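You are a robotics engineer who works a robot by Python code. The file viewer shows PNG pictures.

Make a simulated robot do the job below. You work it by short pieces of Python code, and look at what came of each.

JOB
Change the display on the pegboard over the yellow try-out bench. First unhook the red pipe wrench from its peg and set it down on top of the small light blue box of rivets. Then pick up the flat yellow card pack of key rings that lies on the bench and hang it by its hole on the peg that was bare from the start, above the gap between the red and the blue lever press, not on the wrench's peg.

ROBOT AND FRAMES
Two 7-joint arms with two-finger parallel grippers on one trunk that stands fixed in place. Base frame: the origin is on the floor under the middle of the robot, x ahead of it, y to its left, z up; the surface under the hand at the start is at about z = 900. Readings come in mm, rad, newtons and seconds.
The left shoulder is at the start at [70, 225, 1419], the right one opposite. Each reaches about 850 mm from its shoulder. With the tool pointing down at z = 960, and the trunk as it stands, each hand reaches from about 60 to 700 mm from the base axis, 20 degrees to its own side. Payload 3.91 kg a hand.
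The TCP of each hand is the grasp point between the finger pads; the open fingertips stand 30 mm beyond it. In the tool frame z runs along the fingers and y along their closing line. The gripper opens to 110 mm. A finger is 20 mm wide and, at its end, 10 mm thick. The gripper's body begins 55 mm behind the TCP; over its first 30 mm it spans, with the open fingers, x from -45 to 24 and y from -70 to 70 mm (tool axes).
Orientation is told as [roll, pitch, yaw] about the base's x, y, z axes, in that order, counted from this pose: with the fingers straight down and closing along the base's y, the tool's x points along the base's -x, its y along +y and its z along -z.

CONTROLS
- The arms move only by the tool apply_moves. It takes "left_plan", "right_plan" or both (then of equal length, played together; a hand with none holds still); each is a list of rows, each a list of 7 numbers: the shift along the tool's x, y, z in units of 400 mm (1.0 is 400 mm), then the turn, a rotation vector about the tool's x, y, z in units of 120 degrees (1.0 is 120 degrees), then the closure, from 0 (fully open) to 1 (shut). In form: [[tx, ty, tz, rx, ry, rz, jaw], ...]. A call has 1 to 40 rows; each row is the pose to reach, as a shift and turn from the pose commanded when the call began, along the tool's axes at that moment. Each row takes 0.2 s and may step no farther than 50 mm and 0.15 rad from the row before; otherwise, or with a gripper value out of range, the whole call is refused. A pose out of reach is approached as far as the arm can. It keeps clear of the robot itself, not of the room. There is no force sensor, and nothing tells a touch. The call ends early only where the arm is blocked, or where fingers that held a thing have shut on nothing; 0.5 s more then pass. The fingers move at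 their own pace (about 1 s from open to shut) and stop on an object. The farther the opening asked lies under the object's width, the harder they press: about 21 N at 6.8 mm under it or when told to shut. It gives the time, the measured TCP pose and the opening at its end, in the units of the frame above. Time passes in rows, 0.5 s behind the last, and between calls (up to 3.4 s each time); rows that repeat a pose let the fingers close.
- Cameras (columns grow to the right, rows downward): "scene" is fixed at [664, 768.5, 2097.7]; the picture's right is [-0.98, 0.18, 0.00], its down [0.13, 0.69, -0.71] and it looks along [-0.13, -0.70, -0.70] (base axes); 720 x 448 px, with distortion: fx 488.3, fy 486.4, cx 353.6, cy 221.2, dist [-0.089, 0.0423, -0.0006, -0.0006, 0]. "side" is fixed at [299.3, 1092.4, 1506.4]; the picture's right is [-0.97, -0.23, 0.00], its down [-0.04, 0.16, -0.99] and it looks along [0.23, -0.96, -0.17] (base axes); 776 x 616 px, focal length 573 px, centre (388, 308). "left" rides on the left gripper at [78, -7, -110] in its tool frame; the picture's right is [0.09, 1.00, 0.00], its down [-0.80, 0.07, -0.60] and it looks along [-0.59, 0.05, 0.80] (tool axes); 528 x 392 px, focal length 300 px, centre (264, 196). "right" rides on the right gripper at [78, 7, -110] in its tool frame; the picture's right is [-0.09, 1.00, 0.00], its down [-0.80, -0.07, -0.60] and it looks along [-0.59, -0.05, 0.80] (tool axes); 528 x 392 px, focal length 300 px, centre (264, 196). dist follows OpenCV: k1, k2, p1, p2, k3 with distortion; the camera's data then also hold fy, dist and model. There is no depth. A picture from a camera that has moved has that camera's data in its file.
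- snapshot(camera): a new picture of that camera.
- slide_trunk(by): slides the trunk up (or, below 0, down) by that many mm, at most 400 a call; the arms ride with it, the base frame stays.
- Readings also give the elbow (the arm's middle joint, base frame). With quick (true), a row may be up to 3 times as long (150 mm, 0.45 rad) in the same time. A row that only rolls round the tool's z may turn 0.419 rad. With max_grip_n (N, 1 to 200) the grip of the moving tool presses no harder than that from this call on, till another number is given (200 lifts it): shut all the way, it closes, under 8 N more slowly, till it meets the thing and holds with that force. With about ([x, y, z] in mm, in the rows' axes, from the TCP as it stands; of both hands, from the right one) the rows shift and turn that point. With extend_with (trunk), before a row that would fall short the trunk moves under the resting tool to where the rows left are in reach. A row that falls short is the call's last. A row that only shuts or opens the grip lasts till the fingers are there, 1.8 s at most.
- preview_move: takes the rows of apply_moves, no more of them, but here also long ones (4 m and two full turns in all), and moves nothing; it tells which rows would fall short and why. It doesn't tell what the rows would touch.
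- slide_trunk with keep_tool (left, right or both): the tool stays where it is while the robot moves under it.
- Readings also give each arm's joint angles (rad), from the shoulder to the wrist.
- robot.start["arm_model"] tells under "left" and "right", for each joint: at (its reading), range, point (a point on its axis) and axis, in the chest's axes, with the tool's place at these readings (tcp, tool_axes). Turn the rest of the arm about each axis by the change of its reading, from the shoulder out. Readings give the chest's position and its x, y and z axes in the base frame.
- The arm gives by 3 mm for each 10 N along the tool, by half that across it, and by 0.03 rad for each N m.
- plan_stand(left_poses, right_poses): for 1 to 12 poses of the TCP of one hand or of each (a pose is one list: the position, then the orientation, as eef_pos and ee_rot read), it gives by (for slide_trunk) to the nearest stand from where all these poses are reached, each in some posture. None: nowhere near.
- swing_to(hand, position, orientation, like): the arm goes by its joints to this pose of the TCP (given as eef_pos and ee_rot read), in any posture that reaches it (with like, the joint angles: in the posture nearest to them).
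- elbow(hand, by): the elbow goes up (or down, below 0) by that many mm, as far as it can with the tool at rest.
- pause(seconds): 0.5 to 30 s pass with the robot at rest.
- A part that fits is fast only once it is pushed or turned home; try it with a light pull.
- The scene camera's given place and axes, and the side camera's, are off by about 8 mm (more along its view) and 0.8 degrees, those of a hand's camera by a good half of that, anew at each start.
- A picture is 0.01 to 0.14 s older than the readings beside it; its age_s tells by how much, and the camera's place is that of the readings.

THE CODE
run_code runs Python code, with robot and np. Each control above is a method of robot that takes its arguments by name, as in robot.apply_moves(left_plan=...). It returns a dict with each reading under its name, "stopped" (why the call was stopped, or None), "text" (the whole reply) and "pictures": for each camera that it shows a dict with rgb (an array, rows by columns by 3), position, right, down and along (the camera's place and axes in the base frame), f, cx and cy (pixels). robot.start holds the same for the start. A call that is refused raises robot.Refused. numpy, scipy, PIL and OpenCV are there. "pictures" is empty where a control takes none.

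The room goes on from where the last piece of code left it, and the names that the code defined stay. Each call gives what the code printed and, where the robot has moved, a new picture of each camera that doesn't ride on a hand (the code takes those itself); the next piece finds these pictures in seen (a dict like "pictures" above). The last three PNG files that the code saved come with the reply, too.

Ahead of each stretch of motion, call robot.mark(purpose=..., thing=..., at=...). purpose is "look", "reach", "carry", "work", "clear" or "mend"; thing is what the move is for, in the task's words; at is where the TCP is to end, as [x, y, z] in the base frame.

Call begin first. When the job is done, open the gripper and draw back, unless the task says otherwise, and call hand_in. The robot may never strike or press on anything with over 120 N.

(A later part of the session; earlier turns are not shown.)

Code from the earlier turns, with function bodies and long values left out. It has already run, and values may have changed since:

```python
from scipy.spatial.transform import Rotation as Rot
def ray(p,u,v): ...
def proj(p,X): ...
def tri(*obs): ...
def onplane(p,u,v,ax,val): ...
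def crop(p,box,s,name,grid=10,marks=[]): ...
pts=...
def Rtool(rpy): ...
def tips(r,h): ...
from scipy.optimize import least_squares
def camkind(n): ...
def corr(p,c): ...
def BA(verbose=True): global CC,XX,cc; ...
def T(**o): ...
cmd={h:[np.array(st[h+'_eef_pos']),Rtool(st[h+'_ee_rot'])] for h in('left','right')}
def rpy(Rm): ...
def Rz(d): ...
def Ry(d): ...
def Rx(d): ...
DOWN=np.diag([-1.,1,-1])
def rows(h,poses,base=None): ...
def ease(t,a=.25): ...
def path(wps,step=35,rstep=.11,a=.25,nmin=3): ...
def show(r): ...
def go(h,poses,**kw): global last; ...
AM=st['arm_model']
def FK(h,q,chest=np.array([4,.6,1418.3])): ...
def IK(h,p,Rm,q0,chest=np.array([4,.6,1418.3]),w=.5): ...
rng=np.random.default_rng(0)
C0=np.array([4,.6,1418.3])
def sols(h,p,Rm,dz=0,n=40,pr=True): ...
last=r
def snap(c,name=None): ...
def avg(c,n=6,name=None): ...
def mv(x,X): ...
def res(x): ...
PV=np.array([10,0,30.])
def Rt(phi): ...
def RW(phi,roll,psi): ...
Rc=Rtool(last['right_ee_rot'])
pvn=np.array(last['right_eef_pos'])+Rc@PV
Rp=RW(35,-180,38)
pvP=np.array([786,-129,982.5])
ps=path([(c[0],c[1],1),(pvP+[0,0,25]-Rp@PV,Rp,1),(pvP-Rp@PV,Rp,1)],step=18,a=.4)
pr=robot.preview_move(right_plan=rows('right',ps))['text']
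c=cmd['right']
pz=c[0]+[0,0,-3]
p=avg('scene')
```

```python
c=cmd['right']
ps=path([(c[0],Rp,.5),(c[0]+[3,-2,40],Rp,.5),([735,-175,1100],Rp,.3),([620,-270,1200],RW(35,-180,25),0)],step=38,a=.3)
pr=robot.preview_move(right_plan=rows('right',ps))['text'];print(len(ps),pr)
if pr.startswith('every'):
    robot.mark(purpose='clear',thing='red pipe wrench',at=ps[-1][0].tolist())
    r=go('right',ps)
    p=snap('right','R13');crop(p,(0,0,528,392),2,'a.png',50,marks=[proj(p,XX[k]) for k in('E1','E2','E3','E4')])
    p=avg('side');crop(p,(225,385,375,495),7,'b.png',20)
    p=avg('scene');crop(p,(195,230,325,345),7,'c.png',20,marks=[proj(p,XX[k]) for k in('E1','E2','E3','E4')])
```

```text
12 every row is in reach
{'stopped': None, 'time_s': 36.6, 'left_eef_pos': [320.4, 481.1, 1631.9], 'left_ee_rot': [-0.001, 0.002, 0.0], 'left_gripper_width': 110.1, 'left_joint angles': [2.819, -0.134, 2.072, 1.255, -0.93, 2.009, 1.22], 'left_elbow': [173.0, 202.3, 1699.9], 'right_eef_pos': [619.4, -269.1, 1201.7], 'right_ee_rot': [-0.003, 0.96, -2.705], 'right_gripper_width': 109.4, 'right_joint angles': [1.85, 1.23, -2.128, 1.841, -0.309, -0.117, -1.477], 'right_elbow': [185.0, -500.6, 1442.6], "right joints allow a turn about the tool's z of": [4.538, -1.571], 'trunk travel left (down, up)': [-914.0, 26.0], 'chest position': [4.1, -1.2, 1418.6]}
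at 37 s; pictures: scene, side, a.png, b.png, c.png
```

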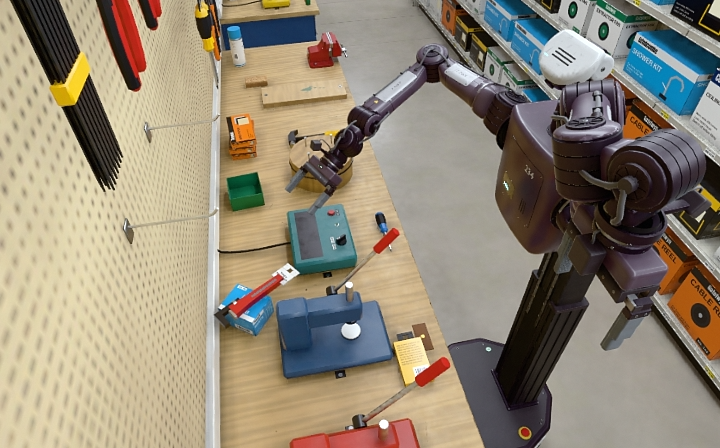

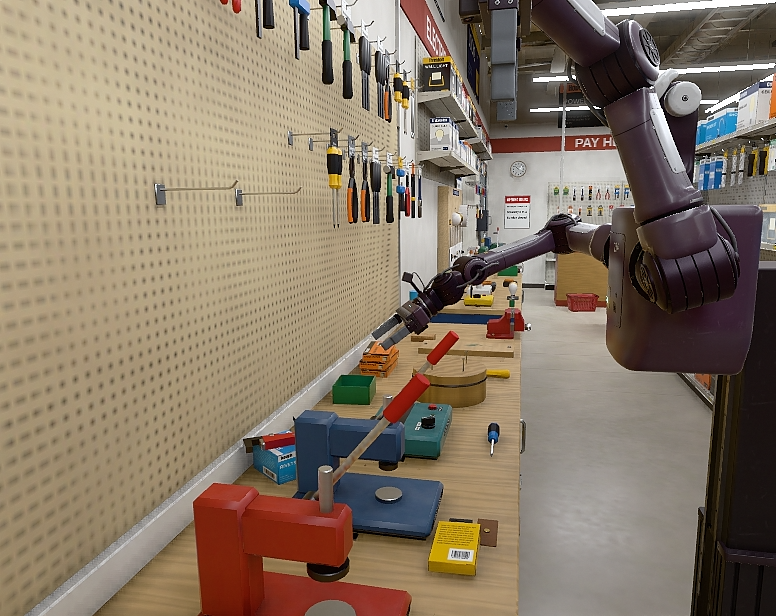

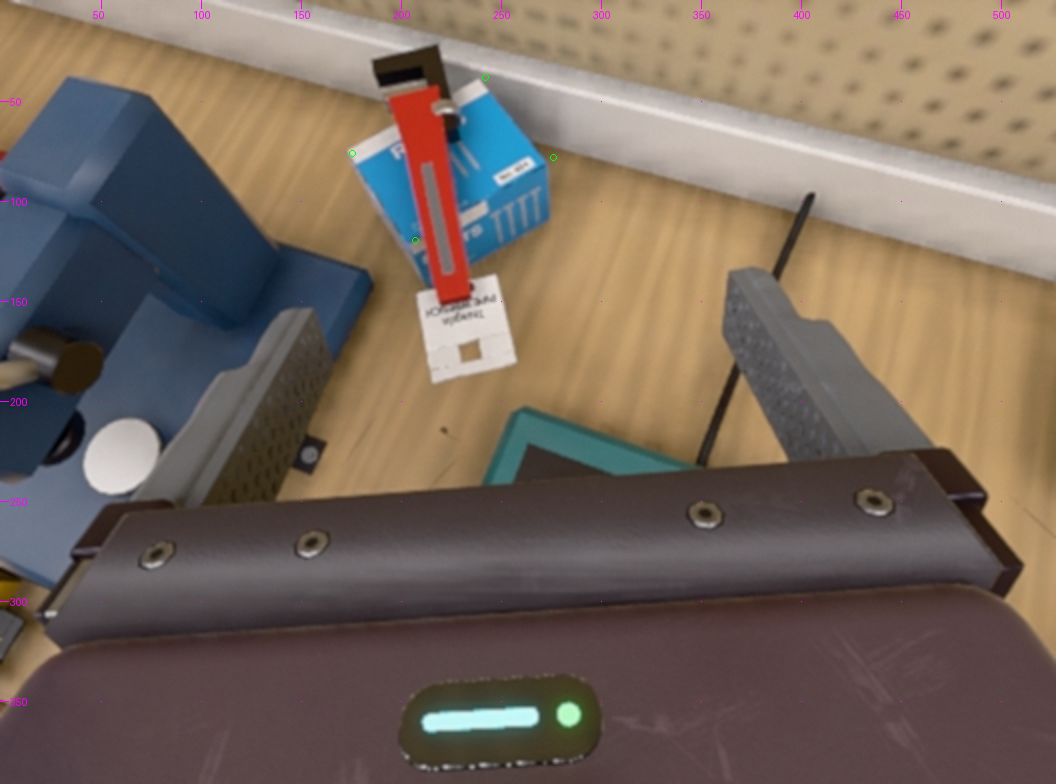

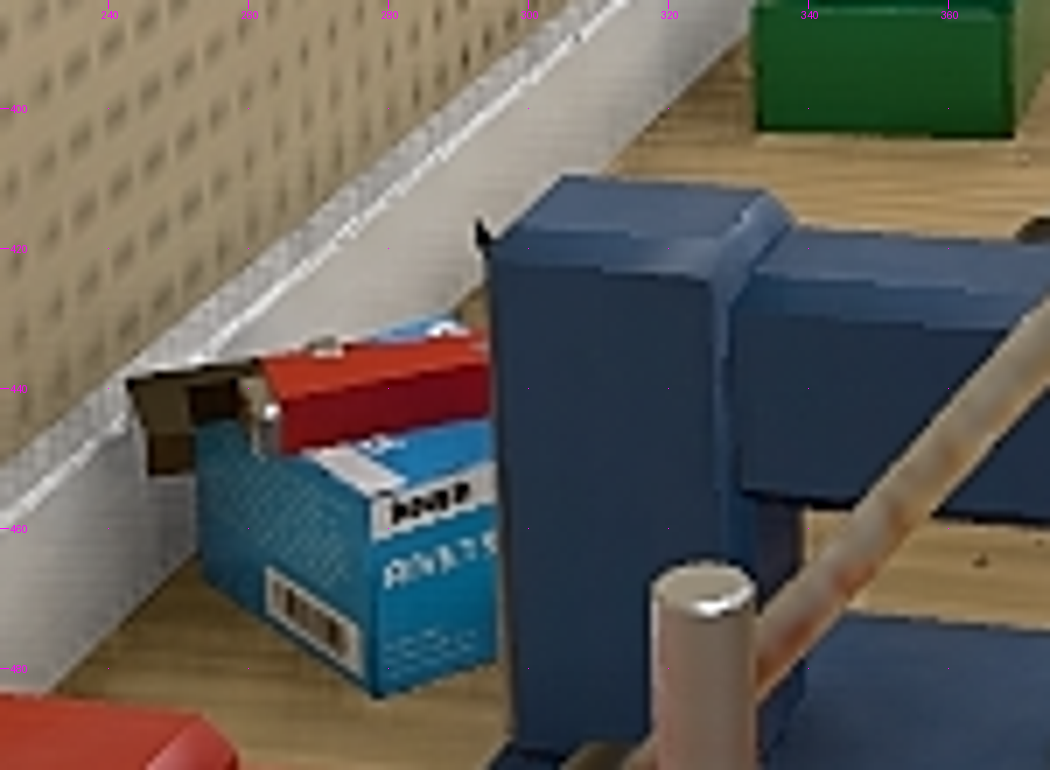

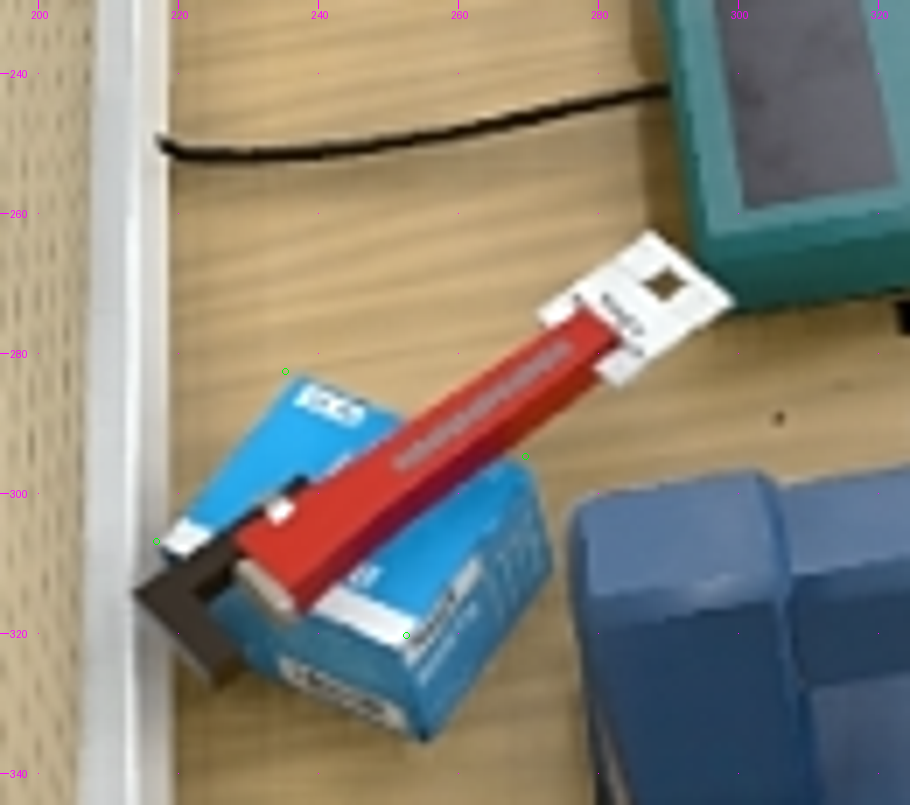

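```python
def segd(a,b,c,d):
    t=np.linspace(0,1,15)[:,None];A=a+(b-a)*t;Bb=c+(d-c)*t
    return np.min(np.linalg.norm(A[:,None]-Bb[None],axis=2))
OB={'redlev':(np.array([588,353,1095.]),np.array([425,353,1278.]),17),'bluelev':(np.array([588,-14,1077.]),np.array([426,-14,1260.]),17),
'redarm':(np.array([545,399,1085.]),np.array([720,399,1085.]),45),'bluearm':(np.array([545,29,1065.]),np.array([720,29,1065.]),45),
'bram':(np.array([550,29,1065.]),np.array([550,29,1143.]),10),'rram':(np.array([550,399,1065.]),np.array([550,399,1163.]),10),
'peg':(np.array([785,150,1555.]),np.array([940,150,1547.]),5)}
def clear(h,q):
    p,Rm,J=FK(h,q)
    Lk={'up':(J[1],J[3],55),'fore':(J[3],J[4],48),'w':(J[4],J[5],52),'hand':(J[5],p-70*Rm[:,2],45),'bar':(p+Rm@[0,-55,-70],p+Rm@[0,55,-70],32),
    'f1':(p+Rm@[0,60,-50],p+Rm@[0,60,25],12),'f2':(p+Rm@[0,-60,-50],p+Rm@[0,-60,25],12),'cam':(p+Rm@[30,0,-120],p+Rm@[90,0,-125],22)}
    return min((round(segd(a,b,c,d)-r1-r2),k,o) for k,(a,b,r1) in Lk.items() for o,(c,d,r2) in OB.items())
qL=np.array(last['left_joint angles']);pL=np.array(last['left_eef_pos'])
RK=Rz(-90)@DOWN
def swing(q1,pr=True):
    p1=FK('left',q1)[0];dev=0;cl=[]
    for t in np.linspace(0,1,13):
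        q=qL+(q1-qL)*t;p,Rm,J=FK('left',q);d=segd(p,p,pL,p1);dev=max(dev,d);cl.append(clear('left',q))
        if pr: print(p.round(),Rm[:,2].round(2),round(d),cl[-1])
    return round(dev),min(cl)
q1,e=IK('left',np.array([401,148,1050.]),RK,np.array([-.1,0,-.17,2.1,0,-1.9,-1.4]));print(q1.round(2),e);swing(q1)
q1,e=IK('left',np.array([401,148,1100.]),RK,np.array([1.9,.5,-2.3,1.9,-.8,0,1.1]));print(q1.round(2),e);swing(q1)
q1,e=IK('left',np.array([401,148,1100.]),RK,np.array([2.2,-.3,2.4,1.7,0,.5,-1]));print(q1.round(2),e)
a=sols('left',[401,148,936],RK,n=40)
```

```text
[-0.07  0.01 -0.23  2.04 -0.   -1.97 -1.34] 0.000278018049357814
[ 314.  481. 1633.] [ 0. -0. -1.] 6 (325, 'f2', 'redlev')
[ 271.  563. 1599.] [-0.4   0.26 -0.88] 102 (325, 'up', 'redlev')
[ 227.  619. 1617.] [-0.72  0.45 -0.53] 168 (301, 'up', 'redlev')
[ 214.  646. 1672.] [-0.83  0.55 -0.05] 200 (259, 'up', 'redlev')
[ 249.  644. 1737.] [-0.7   0.57  0.43] 206 (204, 'fore', 'redlev')
[ 332.  616. 1780.] [-0.35  0.53  0.77] 200 (146, 'up', 'redlev')
[ 443.  567. 1776.] [0.11 0.44 0.89] 208 (97, 'fore', 'redlev')
[ 557.  503. 1714.] [0.57 0.33 0.75] 252 (60, 'fore', 'redlev')
[ 643.  429. 1598.] [0.89 0.22 0.41] 315 (38, 'fore', 'redlev')
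[ 677.  352. 1444.] [ 0.99  0.12 -0.06] 328 (26, 'fore', 'redlev')
[ 644.  275. 1281.] [ 0.85  0.04 -0.53] 273 (31, 'w', 'redlev')
[ 547.  206. 1141.] [ 0.49 -0.   -0.87] 158 (23, 'cam', 'redlev')
[ 401.  148. 1050.] [ 0. -0. -1.] 0 (81, 'bar', 'bluearm')
[ 2.    0.57 -2.29  2.06 -1.    0.11  1.39] 0.0006129708106999024
[ 314.  481. 1633.] [ 0. -0. -1.] 6 (325, 'f2', 'redlev')
[ 189.  556. 1631.] [-0.15  0.12 -0.98] 151 (331, 'up', 'redlev')
[  48.  564. 1649.] [-0.37  0.15 -0.92] 286 (330, 'up', 'redlev')
[ -77.  503. 1686.] [-0.58  0.06 -0.81] 401 (327, 'up', 'redlev')
[-153.  384. 1732.] [-0.72 -0.13 -0.68] 494 (323, 'up', 'redlev')
[-162.  232. 1771.] [-0.74 -0.37 -0.56] 561 (317, 'up', 'redlev')
[-101.   77. 1783.] [-0.64 -0.6  -0.48] 602 (309, 'up', 'redlev')
[  17.  -51. 1752.] [-0.44 -0.76 -0.47] 608 (298, 'up', 'redlev')
[ 163. -127. 1672.] [-0.21 -0.81 -0.54] 570 (282, 'up', 'redlev')
[ 302. -140. 1545.] [-0.01 -0.74 -0.68] 486 (263, 'up', 'redlev')
[ 401.  -89. 1390.] [ 0.1  -0.55 -0.83] 356 (109, 'f2', 'bluelev')
[ 436.   14. 1232.] [ 0.1  -0.29 -0.95] 189 (0, 'f1', 'bluelev')
[ 401.  148. 1100.] [-0. -0. -1.] 0 (88, 'cam', 'redlev')
[ 2.11 -0.4   2.57  1.92  1.06  0.26  1.86] 85.5319283736054
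0.0 [ 1.68  0.31 -2.57  1.75 -0.61 -0.04  1.36] elb [ 359.  305. 1436.] j5 [ 404.  149. 1201.]
0.05 [ 1.66  0.35 -2.52  1.74 -0.65 -0.05  1.33] elb [ 356.  315. 1428.] j5 [ 405.  149. 1201.]
0.12 [ 1.61  0.4  -2.44  1.74 -0.72 -0.08  1.28] elb [ 352.  329. 1416.] j5 [ 407.  150. 1201.]
0.34 [ 1.17  0.65 -1.8   1.67 -1.13 -0.36  0.98] elb [ 300.  390. 1318.] j5 [ 423.  163. 1196.]
0.33 [ 1.16  0.65 -1.78  1.67 -1.14 -0.37  0.97] elb [ 298.  391. 1315.] j5 [ 423.  163. 1196.]
0.16 [ 0.89  0.66 -1.41  1.64 -1.31 -0.54  0.85] elb [ 265.  394. 1265.] j5 [ 430.  173. 1190.]
0.0 [ 0.63  0.6  -1.04  1.6  -1.47 -0.73  0.74] elb [ 230.  381. 1217.] j5 [ 435.  185. 1182.]
0.0 [ 0.63  0.6  -1.04  1.6  -1.47 -0.73  0.74] elb [ 230.  381. 1217.] j5 [ 435.  185. 1182.]
0.0 [ 0.63  0.6  -1.04  1.6  -1.47 -0.73  0.74] elb [ 230.  381. 1217.] j5 [ 435.  185. 1182.]
0.35 [-0.1   0.07 -0.35  1.76  0.45 -1.65 -1.67] elb [  59.  240. 1119.] j5 [ 327.  141. 1120.]
0.36 [-0.14  0.01 -0.19  1.78 -0.14 -1.65 -1.24] elb [  49.  225. 1119.] j5 [ 330.  172. 1120.]
0.36 [-0.13 -0.   -0.15  1.77 -0.29 -1.65 -1.13] elb [  50.  221. 1119.] j5 [ 333.  180. 1120.]
0.36 [-0.13 -0.02 -0.12  1.77 -0.4  -1.65 -1.06] elb [  52.  217. 1119.] j5 [ 336.  185. 1120.]
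at 37 s; pictures: none, as the robot has not moved
```

```python
from scipy.optimize import minimize
qP,_=IK('left',np.array([401,148,1040.]),RK,np.array([-.1,0,-.17,2.1,0,-1.9,-1.4]))
def plen(qa,qb,n=9):
    F=[FK('left',qa+(qb-qa)*t) for t in np.linspace(0,1,n)]
    l=sum(np.linalg.norm(F[i+1][0]-F[i][0]) for i in range(n-1));a=sum(np.arccos(np.clip((np.trace(F[i][1].T@F[i+1][1])-1)/2,-1,1)) for i in range(n-1))
    A,Bq=F[0][0],F[-1][0];d=Bq-A
    dev=max(np.linalg.norm(f[0]-A-d*np.clip((f[0]-A)@d/(d@d),0,1)) for f in F)
    return l,a,dev
res_=[]
for x in(560,640,700):
 for y in(200,260):
  for z in(1420,1500,1580):
   for phi in(0,20,40):
    for q3 in(-.3,.1,.5):
     for roll in(0,):
        Rm=Rt(phi)@Rz(roll)
        q,e=IK('left',np.array([x,y,z],float),Rm,np.array([1.,-.2*q3,q3,1.6,0,-1.3,0]))
        if e>1 or np.min(np.minimum(q-np.array(AM['left']['range'])[:,0],np.array(AM['left']['range'])[:,1]-q))<.1: continue
        l,a,dev=plen(qL,q)
        cl=min(clear('left',qL+(q-qL)*t) for t in(.5,.7,.85,1))
        res_.append((round(l+np.linalg.norm(np.array([x,y,z])-[401,148,1040])),round(a,1),round(dev),cl,(x,y,z,phi,roll),q.round(2).tolist()))
for o in sorted(res_,key=lambda o:o[2])[:25]: print(o)
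```

```text
(1378, np.float64(4.8), 174, (68, 'cam', 'redlev'), (560, 260, 1420, 0, 0), [0.27, -0.2, 0.27, 2.32, -0.38, -0.99, 0.06])
(1448, np.float64(4.9), 185, (62, 'fore', 'redlev'), (640, 260, 1420, 0, 0), [0.46, -0.22, 0.25, 2.04, -0.21, -0.91, -0.14])
(1415, np.float64(4.8), 187, (66, 'fore', 'redlev'), (560, 260, 1420, 0, 0), [0.25, -0.09, 0.24, 2.32, -0.38, -0.98, 0.17])
(1495, np.float64(4.8), 189, (53, 'fore', 'redlev'), (640, 260, 1420, 0, 0), [0.43, -0.1, 0.19, 2.04, -0.21, -0.9, -0.0])
(1442, np.float64(4.9), 192, (105, 'fore', 'redlev'), (560, 260, 1500, 0, 0), [0.56, -0.28, 0.25, 2.29, -0.22, -1.25, -0.15])
(1444, np.float64(4.9), 192, (104, 'fore', 'redlev'), (560, 260, 1500, 0, 0), [0.56, -0.27, 0.25, 2.29, -0.24, -1.25, -0.14])
(1445, np.float64(4.9), 193, (103, 'fore', 'redlev'), (560, 260, 1500, 0, 0), [0.56, -0.27, 0.26, 2.29, -0.25, -1.25, -0.12])
(1544, np.float64(4.8), 202, (45, 'fore', 'redlev'), (640, 260, 1420, 0, 0), [0.42, 0.02, 0.14, 2.04, -0.21, -0.88, 0.13])
(1550, np.float64(4.9), 205, (87, 'fore', 'redlev'), (640, 260, 1500, 0, 0), [0.67, -0.16, 0.21, 2.01, -0.14, -1.1, -0.12])
(1465, np.float64(5.2), 206, (89, 'fore', 'redlev'), (560, 260, 1420, 20, 0), [0.5, -0.18, 0.21, 2.27, -0.18, -1.53, -0.09])
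(1552, np.float64(4.9), 206, (79, 'fore', 'redlev'), (640, 200, 1420, 0, 0), [0.41, -0.1, -0.06, 2.05, 0.15, -0.88, -0.19])
(1568, np.float64(4.9), 208, (80, 'fore', 'redlev'), (640, 260, 1500, 0, 0), [0.66, -0.11, 0.19, 2.01, -0.18, -1.09, -0.05])
(1470, np.float64(5.2), 210, (89, 'fore', 'redlev'), (560, 260, 1420, 20, 0), [0.5, -0.16, 0.18, 2.27, -0.08, -1.53, -0.16])
(1587, np.float64(4.9), 212, (74, 'fore', 'redlev'), (640, 260, 1500, 0, 0), [0.66, -0.06, 0.18, 2.01, -0.22, -1.09, 0.04])
(1527, np.float64(4.9), 212, (64, 'fore', 'redlev'), (700, 260, 1420, 0, 0), [0.59, -0.19, 0.25, 1.81, -0.15, -0.82, -0.18])
(1606, np.float64(4.8), 214, (66, 'fore', 'redlev'), (640, 200, 1420, 0, 0), [0.42, 0.02, -0.11, 2.05, 0.15, -0.89, -0.05])
(1518, np.float64(4.8), 215, (73, 'fore', 'redlev'), (560, 200, 1420, 0, 0), [0.23, 0.01, -0.15, 2.33, 0.27, -0.98, -0.18])
(1476, np.float64(5.2), 215, (89, 'fore', 'redlev'), (560, 260, 1420, 20, 0), [0.49, -0.13, 0.15, 2.27, 0.03, -1.53, -0.22])
(1582, np.float64(4.9), 220, (50, 'fore', 'redlev'), (700, 260, 1420, 0, 0), [0.57, -0.06, 0.16, 1.81, -0.15, -0.81, -0.02])
(1573, np.float64(5.2), 226, (75, 'fore', 'redlev'), (640, 260, 1420, 20, 0), [0.63, -0.09, 0.16, 1.98, -0.06, -1.39, -0.12])
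(1575, np.float64(5.2), 226, (74, 'fore', 'redlev'), (640, 260, 1420, 20, 0), [0.63, -0.09, 0.16, 1.98, -0.09, -1.39, -0.09])
(1577, np.float64(5.2), 226, (74, 'fore', 'redlev'), (640, 260, 1420, 20, 0), [0.63, -0.09, 0.17, 1.98, -0.12, -1.39, -0.07])
(1641, np.float64(4.8), 228, (36, 'fore', 'redlev'), (700, 260, 1420, 0, 0), [0.56, 0.08, 0.08, 1.81, -0.15, -0.79, 0.13])
(1559, np.float64(4.8), 229, (64, 'fore', 'redlev'), (560, 200, 1420, 0, 0), [0.24, 0.1, -0.18, 2.33, 0.27, -0.99, -0.08])
(1599, np.float64(4.9), 229, (83, 'fore', 'redlev'), (700, 200, 1420, 0, 0), [0.56, -0.15, 0.01, 1.81, 0.1, -0.79, -0.21])
at 37 s; pictures: none, as the robot has not moved
```

```python
V=np.array([540,235,1480.]);RV=Rt(0)
qV,e=IK('left',V,RV,np.array([.45,-.3,.25,2.35,-.1,-1.2,-.2]));print(qV.round(2),e);print(swing(qV))
preK=np.array([401,148,1060.])
def descent(p0,R0):
    return path([(p0,R0,0),([520,175,1290],Rot.from_matrix(R0).as_matrix()@Rot.from_rotvec(.42*Rot.from_matrix(R0.T@RK).as_rotvec()).as_matrix(),0),(preK,RK,0)],step=42,rstep=.135,a=.2)
q=qV
for p,Rm,j in descent(V,RV):
    q,e=IK('left',p,Rm,q);print(p.round(),Rm[:,2].round(2),q.round(2),round(e,1),FK('left',q)[2][3].round(),clear('left',q))
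```

```text
[ 0.4  -0.15  0.07  2.38 -0.01 -1.21 -0.16] 0.002477944065969418
[ 314.  481. 1633.] [ 0. -0. -1.] 6 (325, 'f2', 'redlev')
[ 272.  546. 1593.] [-0.35  0.19 -0.92] 90 (326, 'f2', 'redlev')
[ 222.  593. 1591.] [-0.65  0.34 -0.68] 154 (312, 'up', 'redlev')
[ 184.  619. 1621.] [-0.84  0.43 -0.34] 194 (284, 'up', 'redlev')
[ 171.  625. 1670.] [-0.88  0.48  0.04] 211 (245, 'fore', 'redlev')
[ 187.  614. 1723.] [-0.77  0.5   0.4 ] 209 (202, 'fore', 'redlev')
[ 232.  587. 1765.] [-0.54  0.49  0.68] 192 (159, 'up', 'redlev')
[ 297.  547. 1787.] [-0.23  0.47  0.85] 170 (125, 'fore', 'redlev')
[ 373.  496. 1779.] [0.11 0.42 0.9 ] 157 (102, 'fore', 'redlev')
[ 447.  437. 1740.] [0.45 0.35 0.82] 161 (94, 'fore', 'redlev')
[ 506.  372. 1672.] [0.73 0.26 0.63] 140 (99, 'fore', 'redlev')
[ 540.  304. 1582.] [0.93 0.14 0.34] 85 (115, 'fore', 'redlev')
[ 540.  235. 1480.] [ 1. -0.  0.] 0 (124, 'cam', 'redlev')
(211, (94, 'fore', 'redlev'))
[ 540.  234. 1476.] [ 1.   -0.01 -0.01] [ 0.4  -0.18  0.08  2.38 -0.04 -1.22 -0.17] 0.0 [ 203.  172. 1155.] (122, 'cam', 'redlev')
[ 540.  229. 1465.] [ 1.   -0.04 -0.04] [ 0.39 -0.27  0.13  2.39 -0.12 -1.24 -0.23] 0.0 [ 198.  146. 1159.] (116, 'cam', 'redlev')
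[ 539.  222. 1447.] [ 0.99 -0.08 -0.09] [ 0.38 -0.4   0.21  2.39 -0.3  -1.27 -0.26] 0.0 [ 192.  111. 1168.] (106, 'cam', 'redlev')
[ 538.  213. 1421.] [ 0.98 -0.14 -0.16] [ 0.54 -0.4   0.5   2.33 -1.28 -1.3   0.48] 0.0 [ 230.  116. 1188.] (95, 'cam', 'redlev')
[ 535.  203. 1393.] [ 0.95 -0.2  -0.25] [ 0.53 -0.4   0.52  2.31 -1.47 -1.3   0.56] 7.1 [ 226.  117. 1186.] (85, 'cam', 'redlev')
[ 532.  193. 1364.] [ 0.91 -0.24 -0.33] [ 0.45 -0.4   0.49  2.3  -1.47 -1.3   0.48] 15.2 [ 209.  116. 1175.] (78, 'w', 'redlev')
[ 528.  185. 1336.] [ 0.86 -0.28 -0.42] [ 0.39 -0.4   0.47  2.29 -1.47 -1.31  0.41] 22.9 [ 194.  116. 1167.] (71, 'w', 'redlev')
[ 523.  179. 1309.] [ 0.8  -0.31 -0.51] [ 0.34 -0.4   0.44  2.27 -1.47 -1.33  0.33] 30.2 [ 180.  115. 1161.] (65, 'w', 'redlev')
[ 519.  174. 1283.] [ 0.74 -0.33 -0.59] [ 0.29 -0.4   0.42  2.24 -1.47 -1.37  0.24] 37.0 [ 168.  115. 1157.] (60, 'w', 'redlev')
[ 512.  169. 1256.] [ 0.67 -0.33 -0.67] [ 0.25 -0.4   0.39  2.22 -1.47 -1.41  0.16] 43.1 [ 157.  115. 1153.] (58, 'w', 'redlev')
[ 504.  165. 1230.] [ 0.59 -0.33 -0.74] [ 0.16 -0.4   0.1   2.25  0.13 -1.77 -1.31] 0.0 [ 134.  109. 1149.] (45, 'cam', 'redlev')
[ 493.  161. 1205.] [ 0.51 -0.31 -0.8 ] [ 0.13 -0.35  0.08  2.22  0.1  -1.81 -1.32] 0.0 [ 126.  123. 1142.] (47, 'cam', 'redlev')
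[ 481.  157. 1180.] [ 0.42 -0.28 -0.86] [ 0.09 -0.3   0.04  2.2   0.06 -1.85 -1.32] 0.0 [ 117.  136. 1135.] (51, 'cam', 'redlev')
[ 468.  154. 1155.] [ 0.33 -0.24 -0.91] [ 0.06 -0.25  0.01  2.17  0.03 -1.89 -1.32] 0.0 [ 107.  150. 1130.] (57, 'cam', 'redlev')
[ 453.  152. 1130.] [ 0.25 -0.2  -0.95] [ 0.02 -0.2  -0.03  2.14 -0.01 -1.92 -1.32] 0.0 [  97.  165. 1125.] (65, 'cam', 'redlev')
[ 436.  150. 1106.] [ 0.16 -0.14 -0.98] [-0.01 -0.15 -0.08  2.12 -0.05 -1.95 -1.31] 0.0 [  88.  180. 1122.] (75, 'cam', 'redlev')
[ 421.  149. 1086.] [ 0.09 -0.08 -0.99] [-0.03 -0.1  -0.12  2.09 -0.08 -1.97 -1.3 ] 0.0 [  80.  193. 1120.] (81, 'f1', 'bluearm')
[ 410.  148. 1071.] [ 0.04 -0.04 -1.  ] [-0.05 -0.07 -0.15  2.07 -0.1  -1.99 -1.29] 0.0 [  75.  202. 1119.] (85, 'f1', 'bluearm')
[ 403.  148. 1063.] [ 0.01 -0.01 -1.  ] [-0.06 -0.05 -0.17  2.06 -0.11 -2.   -1.29] 0.0 [  72.  208. 1119.] (87, 'bar', 'bluearm')
[ 401.  148. 1060.] [ 0.  0. -1.] [-0.06 -0.04 -0.18  2.05 -0.12 -2.   -1.29] 0.0 [  71.  210. 1119.] (85, 'bar', 'bluearm')
at 37 s; pictures: none, as the robot has not moved
```

```python
V=np.array([555,265,1475.])
qV,e=IK('left',V,RV,np.array([.45,-.22,.3,2.3,-.3,-1.15,0]));print(qV.round(2),e,swing(qV,False))
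robot.mark(purpose='reach',thing='yellow card pack of key rings',at=[401,148,936])
r=robot.swing_to(hand='left',position=V.tolist(),orientation=[0.,-np.pi/2+.02,0.],like=qV.tolist());show(r);last=r
cmd['left']=[V.copy(),Rtool([0,-np.pi/2+.02,0])]
p=avg('left',name='L1');crop(p,(0,0,528,392),2,'a.png',50,marks=[proj(p,XX[k]) for k in('tip0','bend0','root0','tip1','root1')])
```

```text
[ 0.49 -0.31  0.33  2.32 -0.42 -1.19 -0.03] 0.0015585530223847447 (182, (94, 'fore', 'redlev'))
Traceback (most recent call last):
  File "code32", line 5, in <module>
    r=robot.swing_to(hand='left',position=V.tolist(),orientation=[0.,-np.pi/2+.02,0.],like=qV.tolist());show(r);last=r
Refused: it found no way there; nothing moved
at 37 s; pictures: scene, side
```

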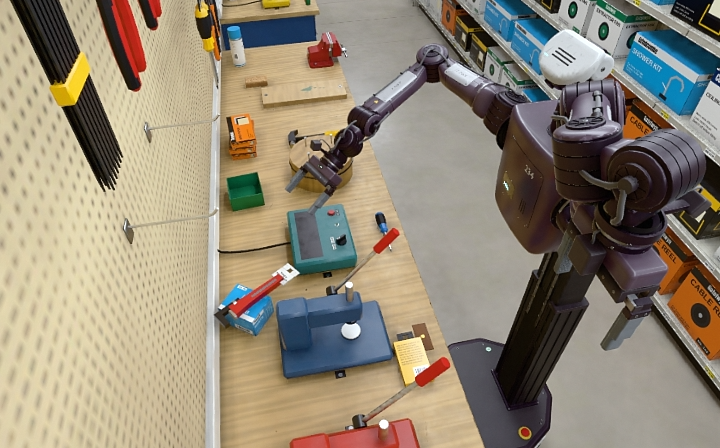

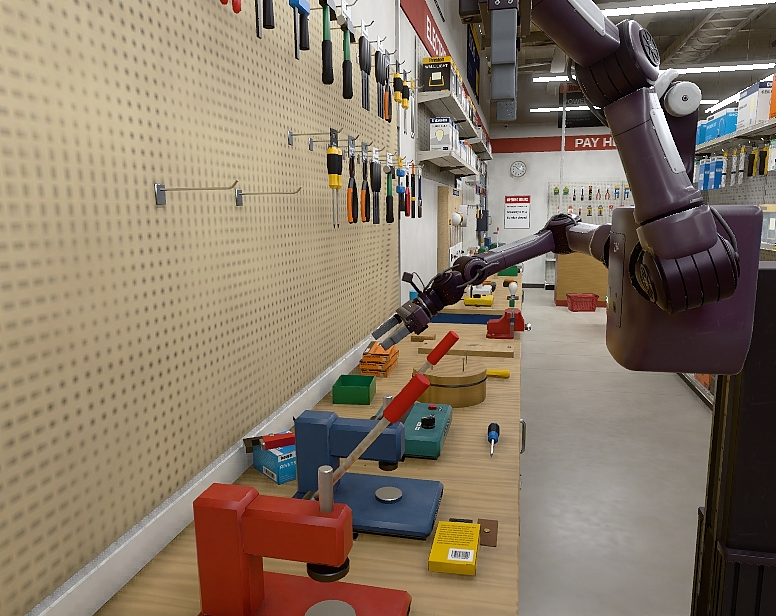

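```python
res_=[]
for x in(500,550,600):
 for y in(260,320,380):
  for z in(1460,1520,1580):
   for phi in(-10,5,20):
    for psi in(0,15):
        Rm=Rz(psi)@Rt(phi);P_=np.array([x,y,z],float)
        rg=np.array(AM['left']['range'])
        def f(q):
            a,b,_=FK('left',q);return np.r_[a-P_,200*Rot.from_matrix(b.T@Rm).as_rotvec(),50*(q[1]-.06)]
        s_=least_squares(f,np.array([.6,.06,.2,2.2,0,-1.3,0]),bounds=(rg[:,0]+.1,rg[:,1]-.1));q=s_.x
        if np.linalg.norm(s_.fun)>1: continue
        l,a,dev=plen(qL,q)
        cl=min(clear('left',qL+(q-qL)*t) for t in(.5,.7,.85,1))
        res_.append((round(l+np.linalg.norm(P_-[401,148,1040])),round(float(a),1),round(dev),cl,(x,y,z,phi,psi),q.round(2).tolist()))
for o in sorted(res_,key=lambda o:o[2])[:25]: print(o)
```

```text
(1413, 4.7, 191, (39, 'fore', 'redlev'), (600, 380, 1460, -10, 0), [0.51, 0.06, 0.61, 2.03, -0.8, -0.68, 0.4])
(1359, 4.7, 193, (40, 'cam', 'redlev'), (550, 380, 1460, -10, 0), [0.44, 0.06, 0.71, 2.18, -0.97, -0.69, 0.58])
(1308, 4.7, 197, (44, 'cam', 'redlev'), (500, 380, 1460, -10, 0), [0.41, 0.06, 0.85, 2.33, -1.19, -0.65, 0.78])
(1474, 5.0, 197, (42, 'fore', 'redlev'), (600, 380, 1460, 5, 0), [0.75, 0.06, 0.68, 1.97, -1.21, -1.06, 0.66])
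(1459, 4.6, 198, (42, 'fore', 'redlev'), (600, 320, 1460, -10, 0), [0.4, 0.06, 0.38, 2.12, -0.53, -0.73, 0.34])
(1406, 4.6, 200, (42, 'cam', 'redlev'), (550, 320, 1460, -10, 0), [0.31, 0.06, 0.47, 2.29, -0.68, -0.75, 0.49])
(1426, 4.7, 201, (51, 'fore', 'redlev'), (550, 380, 1520, -10, 0), [0.71, 0.06, 0.73, 2.13, -1.18, -0.87, 0.68])
(1476, 4.7, 201, (43, 'fore', 'redlev'), (600, 380, 1520, -10, 0), [0.71, 0.06, 0.62, 1.99, -0.91, -0.84, 0.46])
(1516, 5.0, 206, (49, 'fore', 'redlev'), (600, 320, 1460, 5, 0), [0.62, 0.06, 0.46, 2.08, -0.96, -1.1, 0.64])
(1516, 4.6, 207, (54, 'fore', 'redlev'), (600, 260, 1460, -10, 0), [0.35, 0.06, 0.13, 2.18, -0.2, -0.77, 0.18])
(1441, 4.7, 207, (37, 'w', 'redlev'), (600, 380, 1460, -10, 15), [0.39, 0.06, 0.31, 2.1, -0.09, -0.76, 0.0])
(1466, 4.6, 209, (58, 'fore', 'redlev'), (550, 260, 1460, -10, 0), [0.23, 0.06, 0.18, 2.35, -0.27, -0.82, 0.25])
(1523, 4.7, 210, (51, 'fore', 'redlev'), (600, 320, 1520, -10, 0), [0.6, 0.06, 0.4, 2.09, -0.64, -0.89, 0.4])
(1473, 4.7, 211, (61, 'fore', 'redlev'), (550, 320, 1520, -10, 0), [0.57, 0.06, 0.5, 2.25, -0.89, -0.93, 0.62])
(1391, 4.6, 211, (36, 'cam', 'redlev'), (550, 380, 1460, -10, 15), [0.28, 0.06, 0.39, 2.27, -0.19, -0.81, 0.11])
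(1429, 4.7, 212, (68, 'fore', 'redlev'), (500, 320, 1520, -10, 0), [0.61, 0.06, 0.65, 2.39, -1.27, -0.94, 0.95])
(1503, 4.8, 213, (55, 'fore', 'redlev'), (550, 380, 1580, -10, 0), [0.98, 0.06, 0.74, 2.04, -1.37, -1.04, 0.78])
(1544, 4.7, 214, (45, 'fore', 'redlev'), (600, 380, 1580, -10, 0), [0.93, 0.06, 0.62, 1.92, -0.99, -0.99, 0.49])
(1485, 4.6, 215, (55, 'fore', 'redlev'), (600, 320, 1460, -10, 15), [0.37, 0.06, 0.06, 2.15, 0.26, -0.76, -0.18])
(1524, 5.0, 216, (67, 'fore', 'redlev'), (550, 260, 1460, 5, 0), [0.53, 0.06, 0.34, 2.3, -1.03, -1.21, 0.85])
(1437, 4.6, 219, (57, 'cam', 'redlev'), (550, 320, 1460, -10, 15), [0.25, 0.06, 0.08, 2.32, 0.25, -0.82, -0.18])
(1442, 4.9, 220, (61, 'fore', 'redlev'), (550, 380, 1460, 5, 15), [0.47, 0.06, 0.44, 2.26, -0.42, -1.23, 0.24])
(1573, 4.9, 220, (59, 'fore', 'redlev'), (600, 260, 1460, 5, 0), [0.52, 0.06, 0.2, 2.16, -0.52, -1.16, 0.42])
(1584, 5.0, 220, (53, 'fore', 'redlev'), (600, 320, 1520, 5, 0), [0.88, 0.06, 0.49, 1.99, -1.25, -1.24, 0.85])
(1500, 4.7, 220, (51, 'fore', 'redlev'), (600, 380, 1520, -10, 15), [0.58, 0.06, 0.31, 2.08, -0.08, -0.91, -0.05])
at 37 s; pictures: none, as the robot has not moved
```

```python
import time
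def FKb(h,Q):
    m=AM[h];n=len(Q);Rm=np.tile(np.eye(3),(n,1,1));t=np.zeros((n,3));J=[]
    for i in range(7):
        p=np.array(m['point'][i]);J.append(Rm@p+t+C0)
        Ri=Rot.from_rotvec(np.outer(Q[:,i]-m['at'][i],m['axis'][i])).as_matrix()
        t=t+np.einsum('nij,nj->ni',Rm,p-Ri@p);Rm=Rm@Ri
    return Rm@np.array(m['tcp'])+t+C0,Rm@np.array(m['tool_axes']).T,np.array(J)
OP=np.concatenate([np.linspace(a,b,10) for a,b,r_ in OB.values()]);OR=np.concatenate([[r_]*10 for a,b,r_ in OB.values()])
def clb(p,Rm,J):
    Lk=[(J[1],J[3],55),(J[3],J[4],48),(J[4],J[5],52),(J[5],p-70*Rm[:,:,2],45),(p+Rm@[0,-55,-70],p+Rm@[0,55,-70],32),(p+Rm@[0,60,-50],p+Rm@[0,60,25],12),(p+Rm@[0,-60,-50],p+Rm@[0,-60,25],12),(p+Rm@[30,0,-120],p+Rm@[90,0,-125],22)]
    A=np.concatenate([np.linspace(a,b,6) for a,b,r_ in Lk]);AR=np.concatenate([[r_]*6 for a,b,r_ in Lk])
    return (np.linalg.norm(A[:,:,None]-OP,axis=3)-AR[:,None,None]-OR).min(axis=(0,2))
rg=np.array(AM['left']['range'])
def IK2(P_,Rm,q0,j2):
    def f(q):
        a,b,_=FK('left',q);return np.r_[a-P_,200*Rot.from_matrix(b.T@Rm).as_rotvec(),50*(q[1]-j2)]
    return least_squares(f,q0,bounds=(rg[:,0],rg[:,1])).x
qP=IK2(np.array([401,148,1020.]),RK,np.array([-.1,.06,-.3,2,.3,-1.8,-1.6]),.07);print(qP.round(2))
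def ev(x,pr=False):
    K=np.vstack([qL,x.reshape(-1,7),qP]);c=0
    for a,b in zip(K[:-1],K[1:]):
        Q=np.linspace(a,b,11);p,Rm,J=FKb('left',Q);cl=clb(p,Rm,J)
        l=np.linalg.norm(np.diff(p,axis=0),axis=1).sum();an=Rot.from_matrix(Rm[:-1].transpose(0,2,1)@Rm[1:]).magnitude().sum()
        d=p[-1]-p[0];dev=np.linalg.norm(p-p[0]-np.outer(np.clip((p-p[0])@d/(d@d),0,1),d),axis=1)
        c+=l+150*an+25*np.sum((b-a)**2)**.5+.05*np.sum(np.maximum(0,85-cl)**2)+.05*np.sum(np.maximum(0,dev-130)**2)+2e3*np.sum(np.maximum(0,-Q[:,1])**2*(Q[:,0]<1.8))+.1*np.sum(np.maximum(0,min(p[0,2],p[-1,2])-20-p[:,2])**2)
        if pr:
            print('seg',round(l),round(an,2),round(dev.max()),b.round(2))
            for i in range(0,11,2): print('  ',p[i].round(),Rm[i,:,2].round(2),Rm[i,:,0].round(2),J[3,i].round(),round(cl[i]))
    return c
t0=time.time();best=[]
for k in range(6):
    x0=(qL+qP)/2+rng.normal(0,.5,7)*[.4,.2,1,.5,1.5,1,1.5]
    s_=minimize(ev,x0,method='L-BFGS-B',bounds=list(zip(rg[:,0]+.12,rg[:,1]-.12)),options=dict(maxiter=50));best.append((s_.fun,s_.x))
    if time.time()-t0>40: break
best.sort(key=lambda o:o[0]);print([round(b[0]) for b in best]);ev(best[0][1],True)
```

```text
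[-0.08  0.07 -0.28  1.98  0.15 -1.88 -1.42]
[2946, 2946, 2946, 3014, 3104, 3801]
seg 804 3.89 145 [ 0.36 -0.04 -0.17  1.71  0.83  0.41 -0.01]
   [ 314.  481. 1633.] [ 0. -0. -1.] [-1. -0. -0.] [ 173.  202. 1700.] 325
   [ 246.  578. 1598.] [-0.65  0.23 -0.72] [-0.72  0.09  0.69] [ 288.  210. 1625.] 301
   [ 236.  596. 1662.] [-0.92  0.37 -0.08] [-0.02  0.17  0.99] [ 357.  214. 1506.] 203
   [ 340.  545. 1710.] [-0.71  0.46  0.52] [0.67 0.23 0.71] [ 366.  215. 1367.] 103
   [ 499.  447. 1636.] [-0.17  0.55  0.82] [0.97 0.25 0.04] [ 309.  213. 1237.] 58
   [ 589.  323. 1420.] [0.45 0.6  0.66] [ 0.71  0.2  -0.67] [ 196.  210. 1146.] 83
seg 589 3.18 147 [-0.08  0.07 -0.28  1.98  0.15 -1.88 -1.42]
   [ 589.  323. 1420.] [0.45 0.6  0.66] [ 0.71  0.2  -0.67] [ 196.  210. 1146.] 83
   [ 642.  292. 1337.] [0.81 0.49 0.32] [ 0.27  0.18 -0.95] [ 171.  216. 1136.] 82
   [ 652.  241. 1236.] [ 0.95  0.28 -0.11] [-0.21  0.34 -0.92] [ 145.  222. 1128.] 78
   [ 608.  189. 1135.] [ 0.83  0.07 -0.55] [-0.47  0.63 -0.62] [ 119.  228. 1122.] 60
   [ 517.  154. 1057.] [ 0.48 -0.04 -0.88] [-0.37  0.9  -0.24] [  92.  234. 1119.] 62
   [ 401.  148. 1020.] [ 0.  0. -1.] [-0.  1. -0.] [  65.  240. 1119.] 74
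at 37 s; pictures: none, as the robot has not moved
```

```python
t0=time.time();best2=[]
inits=[np.r_[best[0][1],(best[0][1]+qP)/2],np.r_[[2.2,-.1,2.1,1.2,1.,.5,-1.5],[.9,0,.3,1.6,.8,-1.2,-1.8]],np.r_[[1.8,0,1.5,1.0,1.,0,-1.],[.6,0,0,1.9,.5,-1.3,-1.2]],np.r_[[1.7,0,1.0,1.4,0.,.8,.5],[.5,0,0,2.2,.3,-1.,-.5]]]
for x0 in inits:
    s_=minimize(ev,x0,method='L-BFGS-B',bounds=list(zip(rg[:,0]+.12,rg[:,1]-.12))*2,options=dict(maxiter=40));best2.append((s_.fun,s_.x))
    print(round(s_.fun),round(time.time()-t0));ev(s_.x,True)
    if time.time()-t0>50: break
```

```text
2428 5
seg 599 2.36 103 [ 0.34 -0.02 -0.26  1.76  0.6   1.86  0.09]
   [ 314.  481. 1633.] [ 0. -0. -1.] [-1. -0. -0.] [ 173.  202. 1700.] 325
   [ 256.  530. 1579.] [-0.55 -0.02 -0.83] [-0.83  0.02  0.55] [ 289.  211. 1624.] 300
   [ 230.  503. 1605.] [-0.89 -0.09 -0.45] [-0.46  0.06  0.89] [ 358.  216. 1505.] 201
   [ 280.  412. 1624.] [-0.99 -0.14 -0.03] [-0.05  0.11  0.99] [ 366.  218. 1365.] 99
   [ 354.  286. 1563.] [-0.93 -0.13  0.35] [0.33 0.17 0.93] [ 307.  217. 1234.] 63
   [ 361.  160. 1436.] [-0.72 -0.03  0.7 ] [0.67 0.26 0.7 ] [ 190.  214. 1143.] 86
seg 381 2.83 86 [-0.44  0.7  -0.83  2.39  1.09 -0.33 -1.09]
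   [ 361.  160. 1436.] [-0.72 -0.03  0.7 ] [0.67 0.26 0.7 ] [ 190.  214. 1143.] 86
   [ 387.  175. 1446.] [-0.33  0.04  0.94] [0.86 0.43 0.28] [ 144.  255. 1129.] 97
   [ 424.  183. 1420.] [0.15 0.1  0.98] [ 0.8   0.57 -0.18] [  97.  296. 1128.] 97
   [ 452.  186. 1354.] [0.62 0.12 0.77] [ 0.51  0.69 -0.52] [  52.  335. 1140.] 91
   [ 447.  185. 1253.] [0.94 0.11 0.33] [ 0.12  0.79 -0.61] [  12.  372. 1164.] 104
   [ 387.  181. 1141.] [ 0.97  0.07 -0.25] [-0.17  0.89 -0.43] [ -19.  407. 1197.] 127
seg 163 1.41 37 [-0.08  0.07 -0.28  1.98  0.15 -1.88 -1.42]
   [ 387.  181. 1141.] [ 0.97  0.07 -0.25] [-0.17  0.89 -0.43] [ -19.  407. 1197.] 127
   [ 415.  163. 1100.] [ 0.89  0.03 -0.46] [-0.2   0.92 -0.33] [  -9.  377. 1172.] 118
   [ 431.  152. 1065.] [ 0.75  0.01 -0.66] [-0.21  0.95 -0.22] [   6.  345. 1151.] 98
   [ 434.  148. 1037.] [ 0.55 -0.   -0.84] [-0.18  0.98 -0.12] [  23.  311. 1135.] 84
   [ 423.  147. 1021.] [ 0.29 -0.   -0.96] [-0.11  0.99 -0.04] [  44.  276. 1124.] 82
   [ 401.  148. 1020.] [ 0.  0. -1.] [-0.  1. -0.] [  65.  240. 1119.] 74
2947 9
seg 397 3.92 108 [ 2.03 -0.16  1.36  0.82  0.61  0.9  -0.8 ]
   [ 314.  481. 1633.] [ 0. -0. -1.] [-1. -0. -0.] [ 173.  202. 1700.] 325
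   [ 315.  539. 1649.] [-0.26  0.3  -0.92] [-0.77  0.51  0.38] [ 214.  201. 1682.] 330
   [ 345.  585. 1681.] [-0.4   0.59 -0.71] [-0.13  0.72  0.68] [ 252.  201. 1657.] 321
   [ 409.  609. 1708.] [-0.38  0.81 -0.44] [0.61 0.58 0.54] [ 285.  199. 1627.] 305
   [ 499.  607. 1705.] [-0.22  0.95 -0.23] [ 0.98  0.21 -0.04] [ 313.  198. 1593.] 281
   [ 592.  582. 1658.] [ 0.01  0.99 -0.17] [ 0.7  -0.12 -0.7 ] [ 336.  196. 1555.] 253
seg 573 2.69 77 [ 0.9   0.06 -0.35  1.41  1.24 -1.48 -1.8 ]
   [ 592.  582. 1658.] [ 0.01  0.99 -0.17] [ 0.7  -0.12 -0.7 ] [ 336.  196. 1555.] 253
   [ 615.  615. 1637.] [ 0.2   0.98 -0.06] [ 0.36 -0.13 -0.92] [ 359.  206. 1498.] 200
   [ 648.  592. 1613.] [ 0.43  0.9  -0.05] [-0.04 -0.03 -1.  ] [ 370.  215. 1436.] 145
   [ 692.  514. 1563.] [ 0.65  0.74 -0.15] [-0.4   0.17 -0.9 ] [ 367.  222. 1372.] 99
   [ 723.  389. 1464.] [ 0.79  0.5  -0.37] [-0.6   0.47 -0.65] [ 349.  229. 1308.] 76
   [ 699.  237. 1317.] [ 0.71  0.18 -0.68] [-0.53  0.78 -0.34] [ 316.  235. 1247.] 86
seg 450 1.1 58 [-0.08  0.07 -0.28  1.98  0.15 -1.88 -1.42]
   [ 699.  237. 1317.] [ 0.71  0.18 -0.68] [-0.53  0.78 -0.34] [ 316.  235. 1247.] 86
   [ 669.  208. 1237.] [ 0.62  0.08 -0.78] [-0.44  0.86 -0.26] [ 278.  236. 1203.] 99
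   [ 620.  183. 1164.] [ 0.49  0.01 -0.87] [-0.34  0.92 -0.18] [ 232.  237. 1166.] 70
   [ 557.  164. 1102.] [ 0.33 -0.03 -0.94] [-0.23  0.97 -0.11] [ 180.  238. 1139.] 60
   [ 482.  152. 1053.] [ 0.16 -0.03 -0.99] [-0.12  0.99 -0.05] [ 124.  239. 1123.] 67
   [ 401.  148. 1020.] [ 0.  0. -1.] [-0.  1. -0.] [  65.  240. 1119.] 74
2508 12
seg 138 1.92 52 [ 1.78 -0.02  1.08  1.09  0.55  1.89  0.68]
   [ 314.  481. 1633.] [ 0. -0. -1.] [-1. -0. -0.] [ 173.  202. 1700.] 325
   [ 302.  518. 1615.] [-0.29  0.05 -0.96] [-0.94  0.19  0.29] [ 226.  210. 1675.] 327
   [ 292.  544. 1612.] [-0.57  0.09 -0.82] [-0.75  0.36  0.56] [ 273.  218. 1640.] 308
   [ 290.  555. 1620.] [-0.8   0.12 -0.59] [-0.46  0.51  0.73] [ 313.  225. 1596.] 277
   [ 303.  554. 1633.] [-0.95  0.13 -0.29] [-0.14  0.65  0.75] [ 342.  231. 1546.] 232
   [ 332.  539. 1641.] [-0.99  0.12  0.04] [0.12 0.77 0.63] [ 362.  237. 1490.] 178
seg 387 2.62 36 [ 0.37 -0.   -0.29  2.39  1.35 -0.52 -0.68]
   [ 332.  539. 1641.] [-0.99  0.12  0.04] [0.12 0.77 0.63] [ 362.  237. 1490.] 178
   [ 309.  566. 1640.] [-0.92  0.33  0.23] [0.4  0.83 0.38] [ 370.  234. 1411.] 114
   [ 318.  560. 1638.] [-0.73  0.59  0.35] [0.65 0.76 0.07] [ 357.  231. 1331.] 77
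   [ 364.  527. 1612.] [-0.37  0.83  0.41] [ 0.81  0.51 -0.3 ] [ 323.  227. 1256.] 74
   [ 432.  462. 1546.] [0.18 0.92 0.35] [ 0.73  0.11 -0.67] [ 268.  223. 1193.] 108
   [ 478.  352. 1439.] [0.74 0.67 0.08] [ 0.31 -0.23 -0.92] [ 197.  219. 1146.] 87
seg 568 2.85 133 [-0.08  0.07 -0.28  1.98  0.15 -1.88 -1.42]
   [ 478.  352. 1439.] [0.74 0.67 0.08] [ 0.31 -0.23 -0.92] [ 197.  219. 1146.] 87
   [ 537.  289. 1389.] [ 0.91  0.4  -0.06] [-0.06  0.01 -1.  ] [ 172.  223. 1136.] 78
   [ 564.  225. 1303.] [ 0.93  0.15 -0.32] [-0.36  0.35 -0.87] [ 146.  227. 1128.] 77
   [ 547.  175. 1198.] [ 0.76 -0.03 -0.64] [-0.45  0.68 -0.58] [ 119.  232. 1122.] 76
   [ 489.  148. 1097.] [ 0.43 -0.09 -0.9 ] [-0.32  0.92 -0.24] [  92.  236. 1119.] 78
   [ 401.  148. 1020.] [ 0.  0. -1.] [-0.  1. -0.] [  65.  240. 1119.] 74
2516 17
seg 124 1.91 44 [ 1.8  -0.05  1.15  1.09  0.47  1.89  0.63]
   [ 314.  481. 1633.] [ 0. -0. -1.] [-1. -0. -0.] [ 173.  202. 1700.] 325
   [ 306.  515. 1615.] [-0.28  0.05 -0.96] [-0.94  0.2   0.29] [ 225.  208. 1676.] 327
   [ 300.  539. 1610.] [-0.55  0.1  -0.83] [-0.75  0.38  0.54] [ 272.  214. 1642.] 310
   [ 301.  551. 1614.] [-0.78  0.14 -0.61] [-0.46  0.54  0.7 ] [ 310.  220. 1599.] 280
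   [ 315.  552. 1622.] [-0.93  0.16 -0.33] [-0.14  0.68  0.72] [ 340.  225. 1550.] 238
   [ 342.  541. 1627.] [-0.99  0.17 -0.02] [0.12 0.79 0.6 ] [ 360.  229. 1496.] 187
seg 455 2.86 56 [ 0.42 -0.01 -0.26  2.39  1.34 -0.79 -0.77]
   [ 342.  541. 1627.] [-0.99  0.17 -0.02] [0.12 0.79 0.6 ] [ 360.  229. 1496.] 187
   [ 316.  585. 1629.] [-0.89  0.41  0.19] [0.45 0.83 0.33] [ 371.  228. 1418.] 124
   [ 327.  588. 1632.] [-0.66  0.68  0.31] [ 0.72  0.7  -0.02] [ 360.  226. 1340.] 83
   [ 382.  552. 1608.] [-0.24  0.9   0.35] [ 0.83  0.38 -0.4 ] [ 329.  223. 1266.] 77
   [ 459.  469. 1541.] [0.35 0.9  0.26] [ 0.65 -0.04 -0.76] [ 277.  220. 1201.] 104
   [ 501.  328. 1433.] [ 0.87  0.5  -0.02] [ 0.15 -0.29 -0.94] [ 209.  217. 1153.] 90
seg 532 2.66 113 [-0.08  0.07 -0.28  1.98  0.15 -1.88 -1.42]
   [ 501.  328. 1433.] [ 0.87  0.5  -0.02] [ 0.15 -0.29 -0.94] [ 209.  217. 1153.] 90
   [ 544.  271. 1378.] [ 0.95  0.27 -0.17] [-0.18  0.01 -0.98] [ 182.  222. 1140.] 81
   [ 560.  216. 1294.] [ 0.9   0.06 -0.42] [-0.42  0.37 -0.83] [ 154.  226. 1130.] 74
   [ 539.  172. 1194.] [ 0.71 -0.07 -0.7 ] [-0.47  0.7  -0.54] [ 125.  231. 1123.] 74
   [ 483.  149. 1097.] [ 0.39 -0.09 -0.92] [-0.31  0.92 -0.22] [  95.  236. 1119.] 85
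   [ 401.  148. 1020.] [ 0.  0. -1.] [-0.  1. -0.] [  65.  240. 1119.] 74
at 37 s; pictures: none, as the robot has not moved
```

```python
def ev2(x,pr=False):
    c=ev(x,pr);p,Rm,J=FK('left',x[7:])
    t=Rm.T@(np.array([800,150,1552])-p)-[78,-7,-110]
    el=np.degrees(np.arctan2(-t[0],t[2]));az=np.degrees(np.arctan2(t[1],np.hypot(t[0],t[2])))
    K=np.vstack([qL,x.reshape(-1,7)]);Q=np.vstack([np.linspace(K[0],K[1],6),np.linspace(K[1],K[2],6)]);pp,RR,_=FKb('left',Q)
    c+=2*max(0,el-36)**2+2*max(0,abs(az-2)-6)**2+600*np.sum(np.maximum(0,-RR[:,0,2]-.2)**2)+600*np.sum(np.maximum(0,RR[:,2,2])**2)+.1*np.sum(np.maximum(0,pp[:,0]-660)**2)
    if pr: print(el,az)
    return c
x0=np.r_[[2.03,-.1,1.36,.95,.8,.7,-.9],[.9,.06,-.25,1.9,.8,-1.4,-.8]]
s_=minimize(ev2,x0,method='L-BFGS-B',bounds=list(zip(rg[:,0]+.2,rg[:,1]-.2))*2,options=dict(maxiter=60));print(ev2(s_.x,True));via=s_.x.reshape(2,7)
```

```text
seg 195 1.92 41 [ 2.56 -0.1   1.4   1.13  1.19  1.16  1.16]
   [ 314.  481. 1633.] [ 0. -0. -1.] [-1. -0. -0.] [ 173.  202. 1700.] 325
   [ 286.  534. 1646.] [-0.21  0.18 -0.96] [-0.93  0.26  0.25] [ 185.  205. 1696.] 331
   [ 276.  579. 1665.] [-0.32  0.37 -0.87] [-0.74  0.48  0.47] [ 197.  208. 1691.] 331
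   [ 284.  610. 1680.] [-0.33  0.54 -0.78] [-0.45  0.64  0.63] [ 209.  210. 1685.] 330
   [ 301.  619. 1683.] [-0.25  0.64 -0.72] [-0.11  0.72  0.68] [ 220.  212. 1679.] 328
   [ 318.  604. 1670.] [-0.15  0.66 -0.74] [0.23 0.75 0.62] [ 231.  213. 1672.] 325
seg 700 3.68 113 [ 0.6   0.02 -0.24  2.31  1.27 -1.63 -0.84]
   [ 318.  604. 1670.] [-0.15  0.66 -0.74] [0.23 0.75 0.62] [ 231.  213. 1672.] 325
   [ 336.  653. 1603.] [-0.09  0.76 -0.64] [0.54 0.58 0.61] [ 312.  219. 1596.] 278
   [ 361.  659. 1607.] [ 0.08  0.92 -0.38] [0.84 0.14 0.52] [ 361.  222. 1495.] 190
   [ 438.  585. 1631.] [ 0.43  0.9  -0.04] [ 0.9  -0.42  0.05] [ 368.  224. 1382.] 104
   [ 534.  416. 1583.] [0.87 0.5  0.05] [ 0.42 -0.65 -0.63] [ 333.  225. 1273.] 86
   [ 532.  197. 1436.] [ 0.95 -0.2  -0.26] [-0.3  -0.22 -0.93] [ 257.  225. 1183.] 139
seg 460 2.07 59 [-0.08  0.07 -0.28  1.98  0.15 -1.88 -1.42]
   [ 532.  197. 1436.] [ 0.95 -0.2  -0.26] [-0.3  -0.22 -0.93] [ 257.  225. 1183.] 139
   [ 543.  181. 1357.] [ 0.85 -0.21 -0.48] [-0.47  0.14 -0.87] [ 223.  228. 1160.] 110
   [ 537.  167. 1270.] [ 0.69 -0.2  -0.69] [-0.55  0.48 -0.69] [ 186.  231. 1142.] 83
   [ 511.  156. 1181.] [ 0.49 -0.16 -0.86] [-0.5   0.76 -0.42] [ 147.  234. 1128.] 75
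   [ 465.  149. 1096.] [ 0.25 -0.09 -0.96] [-0.3   0.94 -0.17] [ 106.  237. 1121.] 83
   [ 401.  148. 1020.] [ 0.  0. -1.] [-0.  1. -0.] [  65.  240. 1119.] 74
36.690560002843924 -4.844999915735853
2768.498577912512
at 37 s; pictures: none, as the robot has not moved
```

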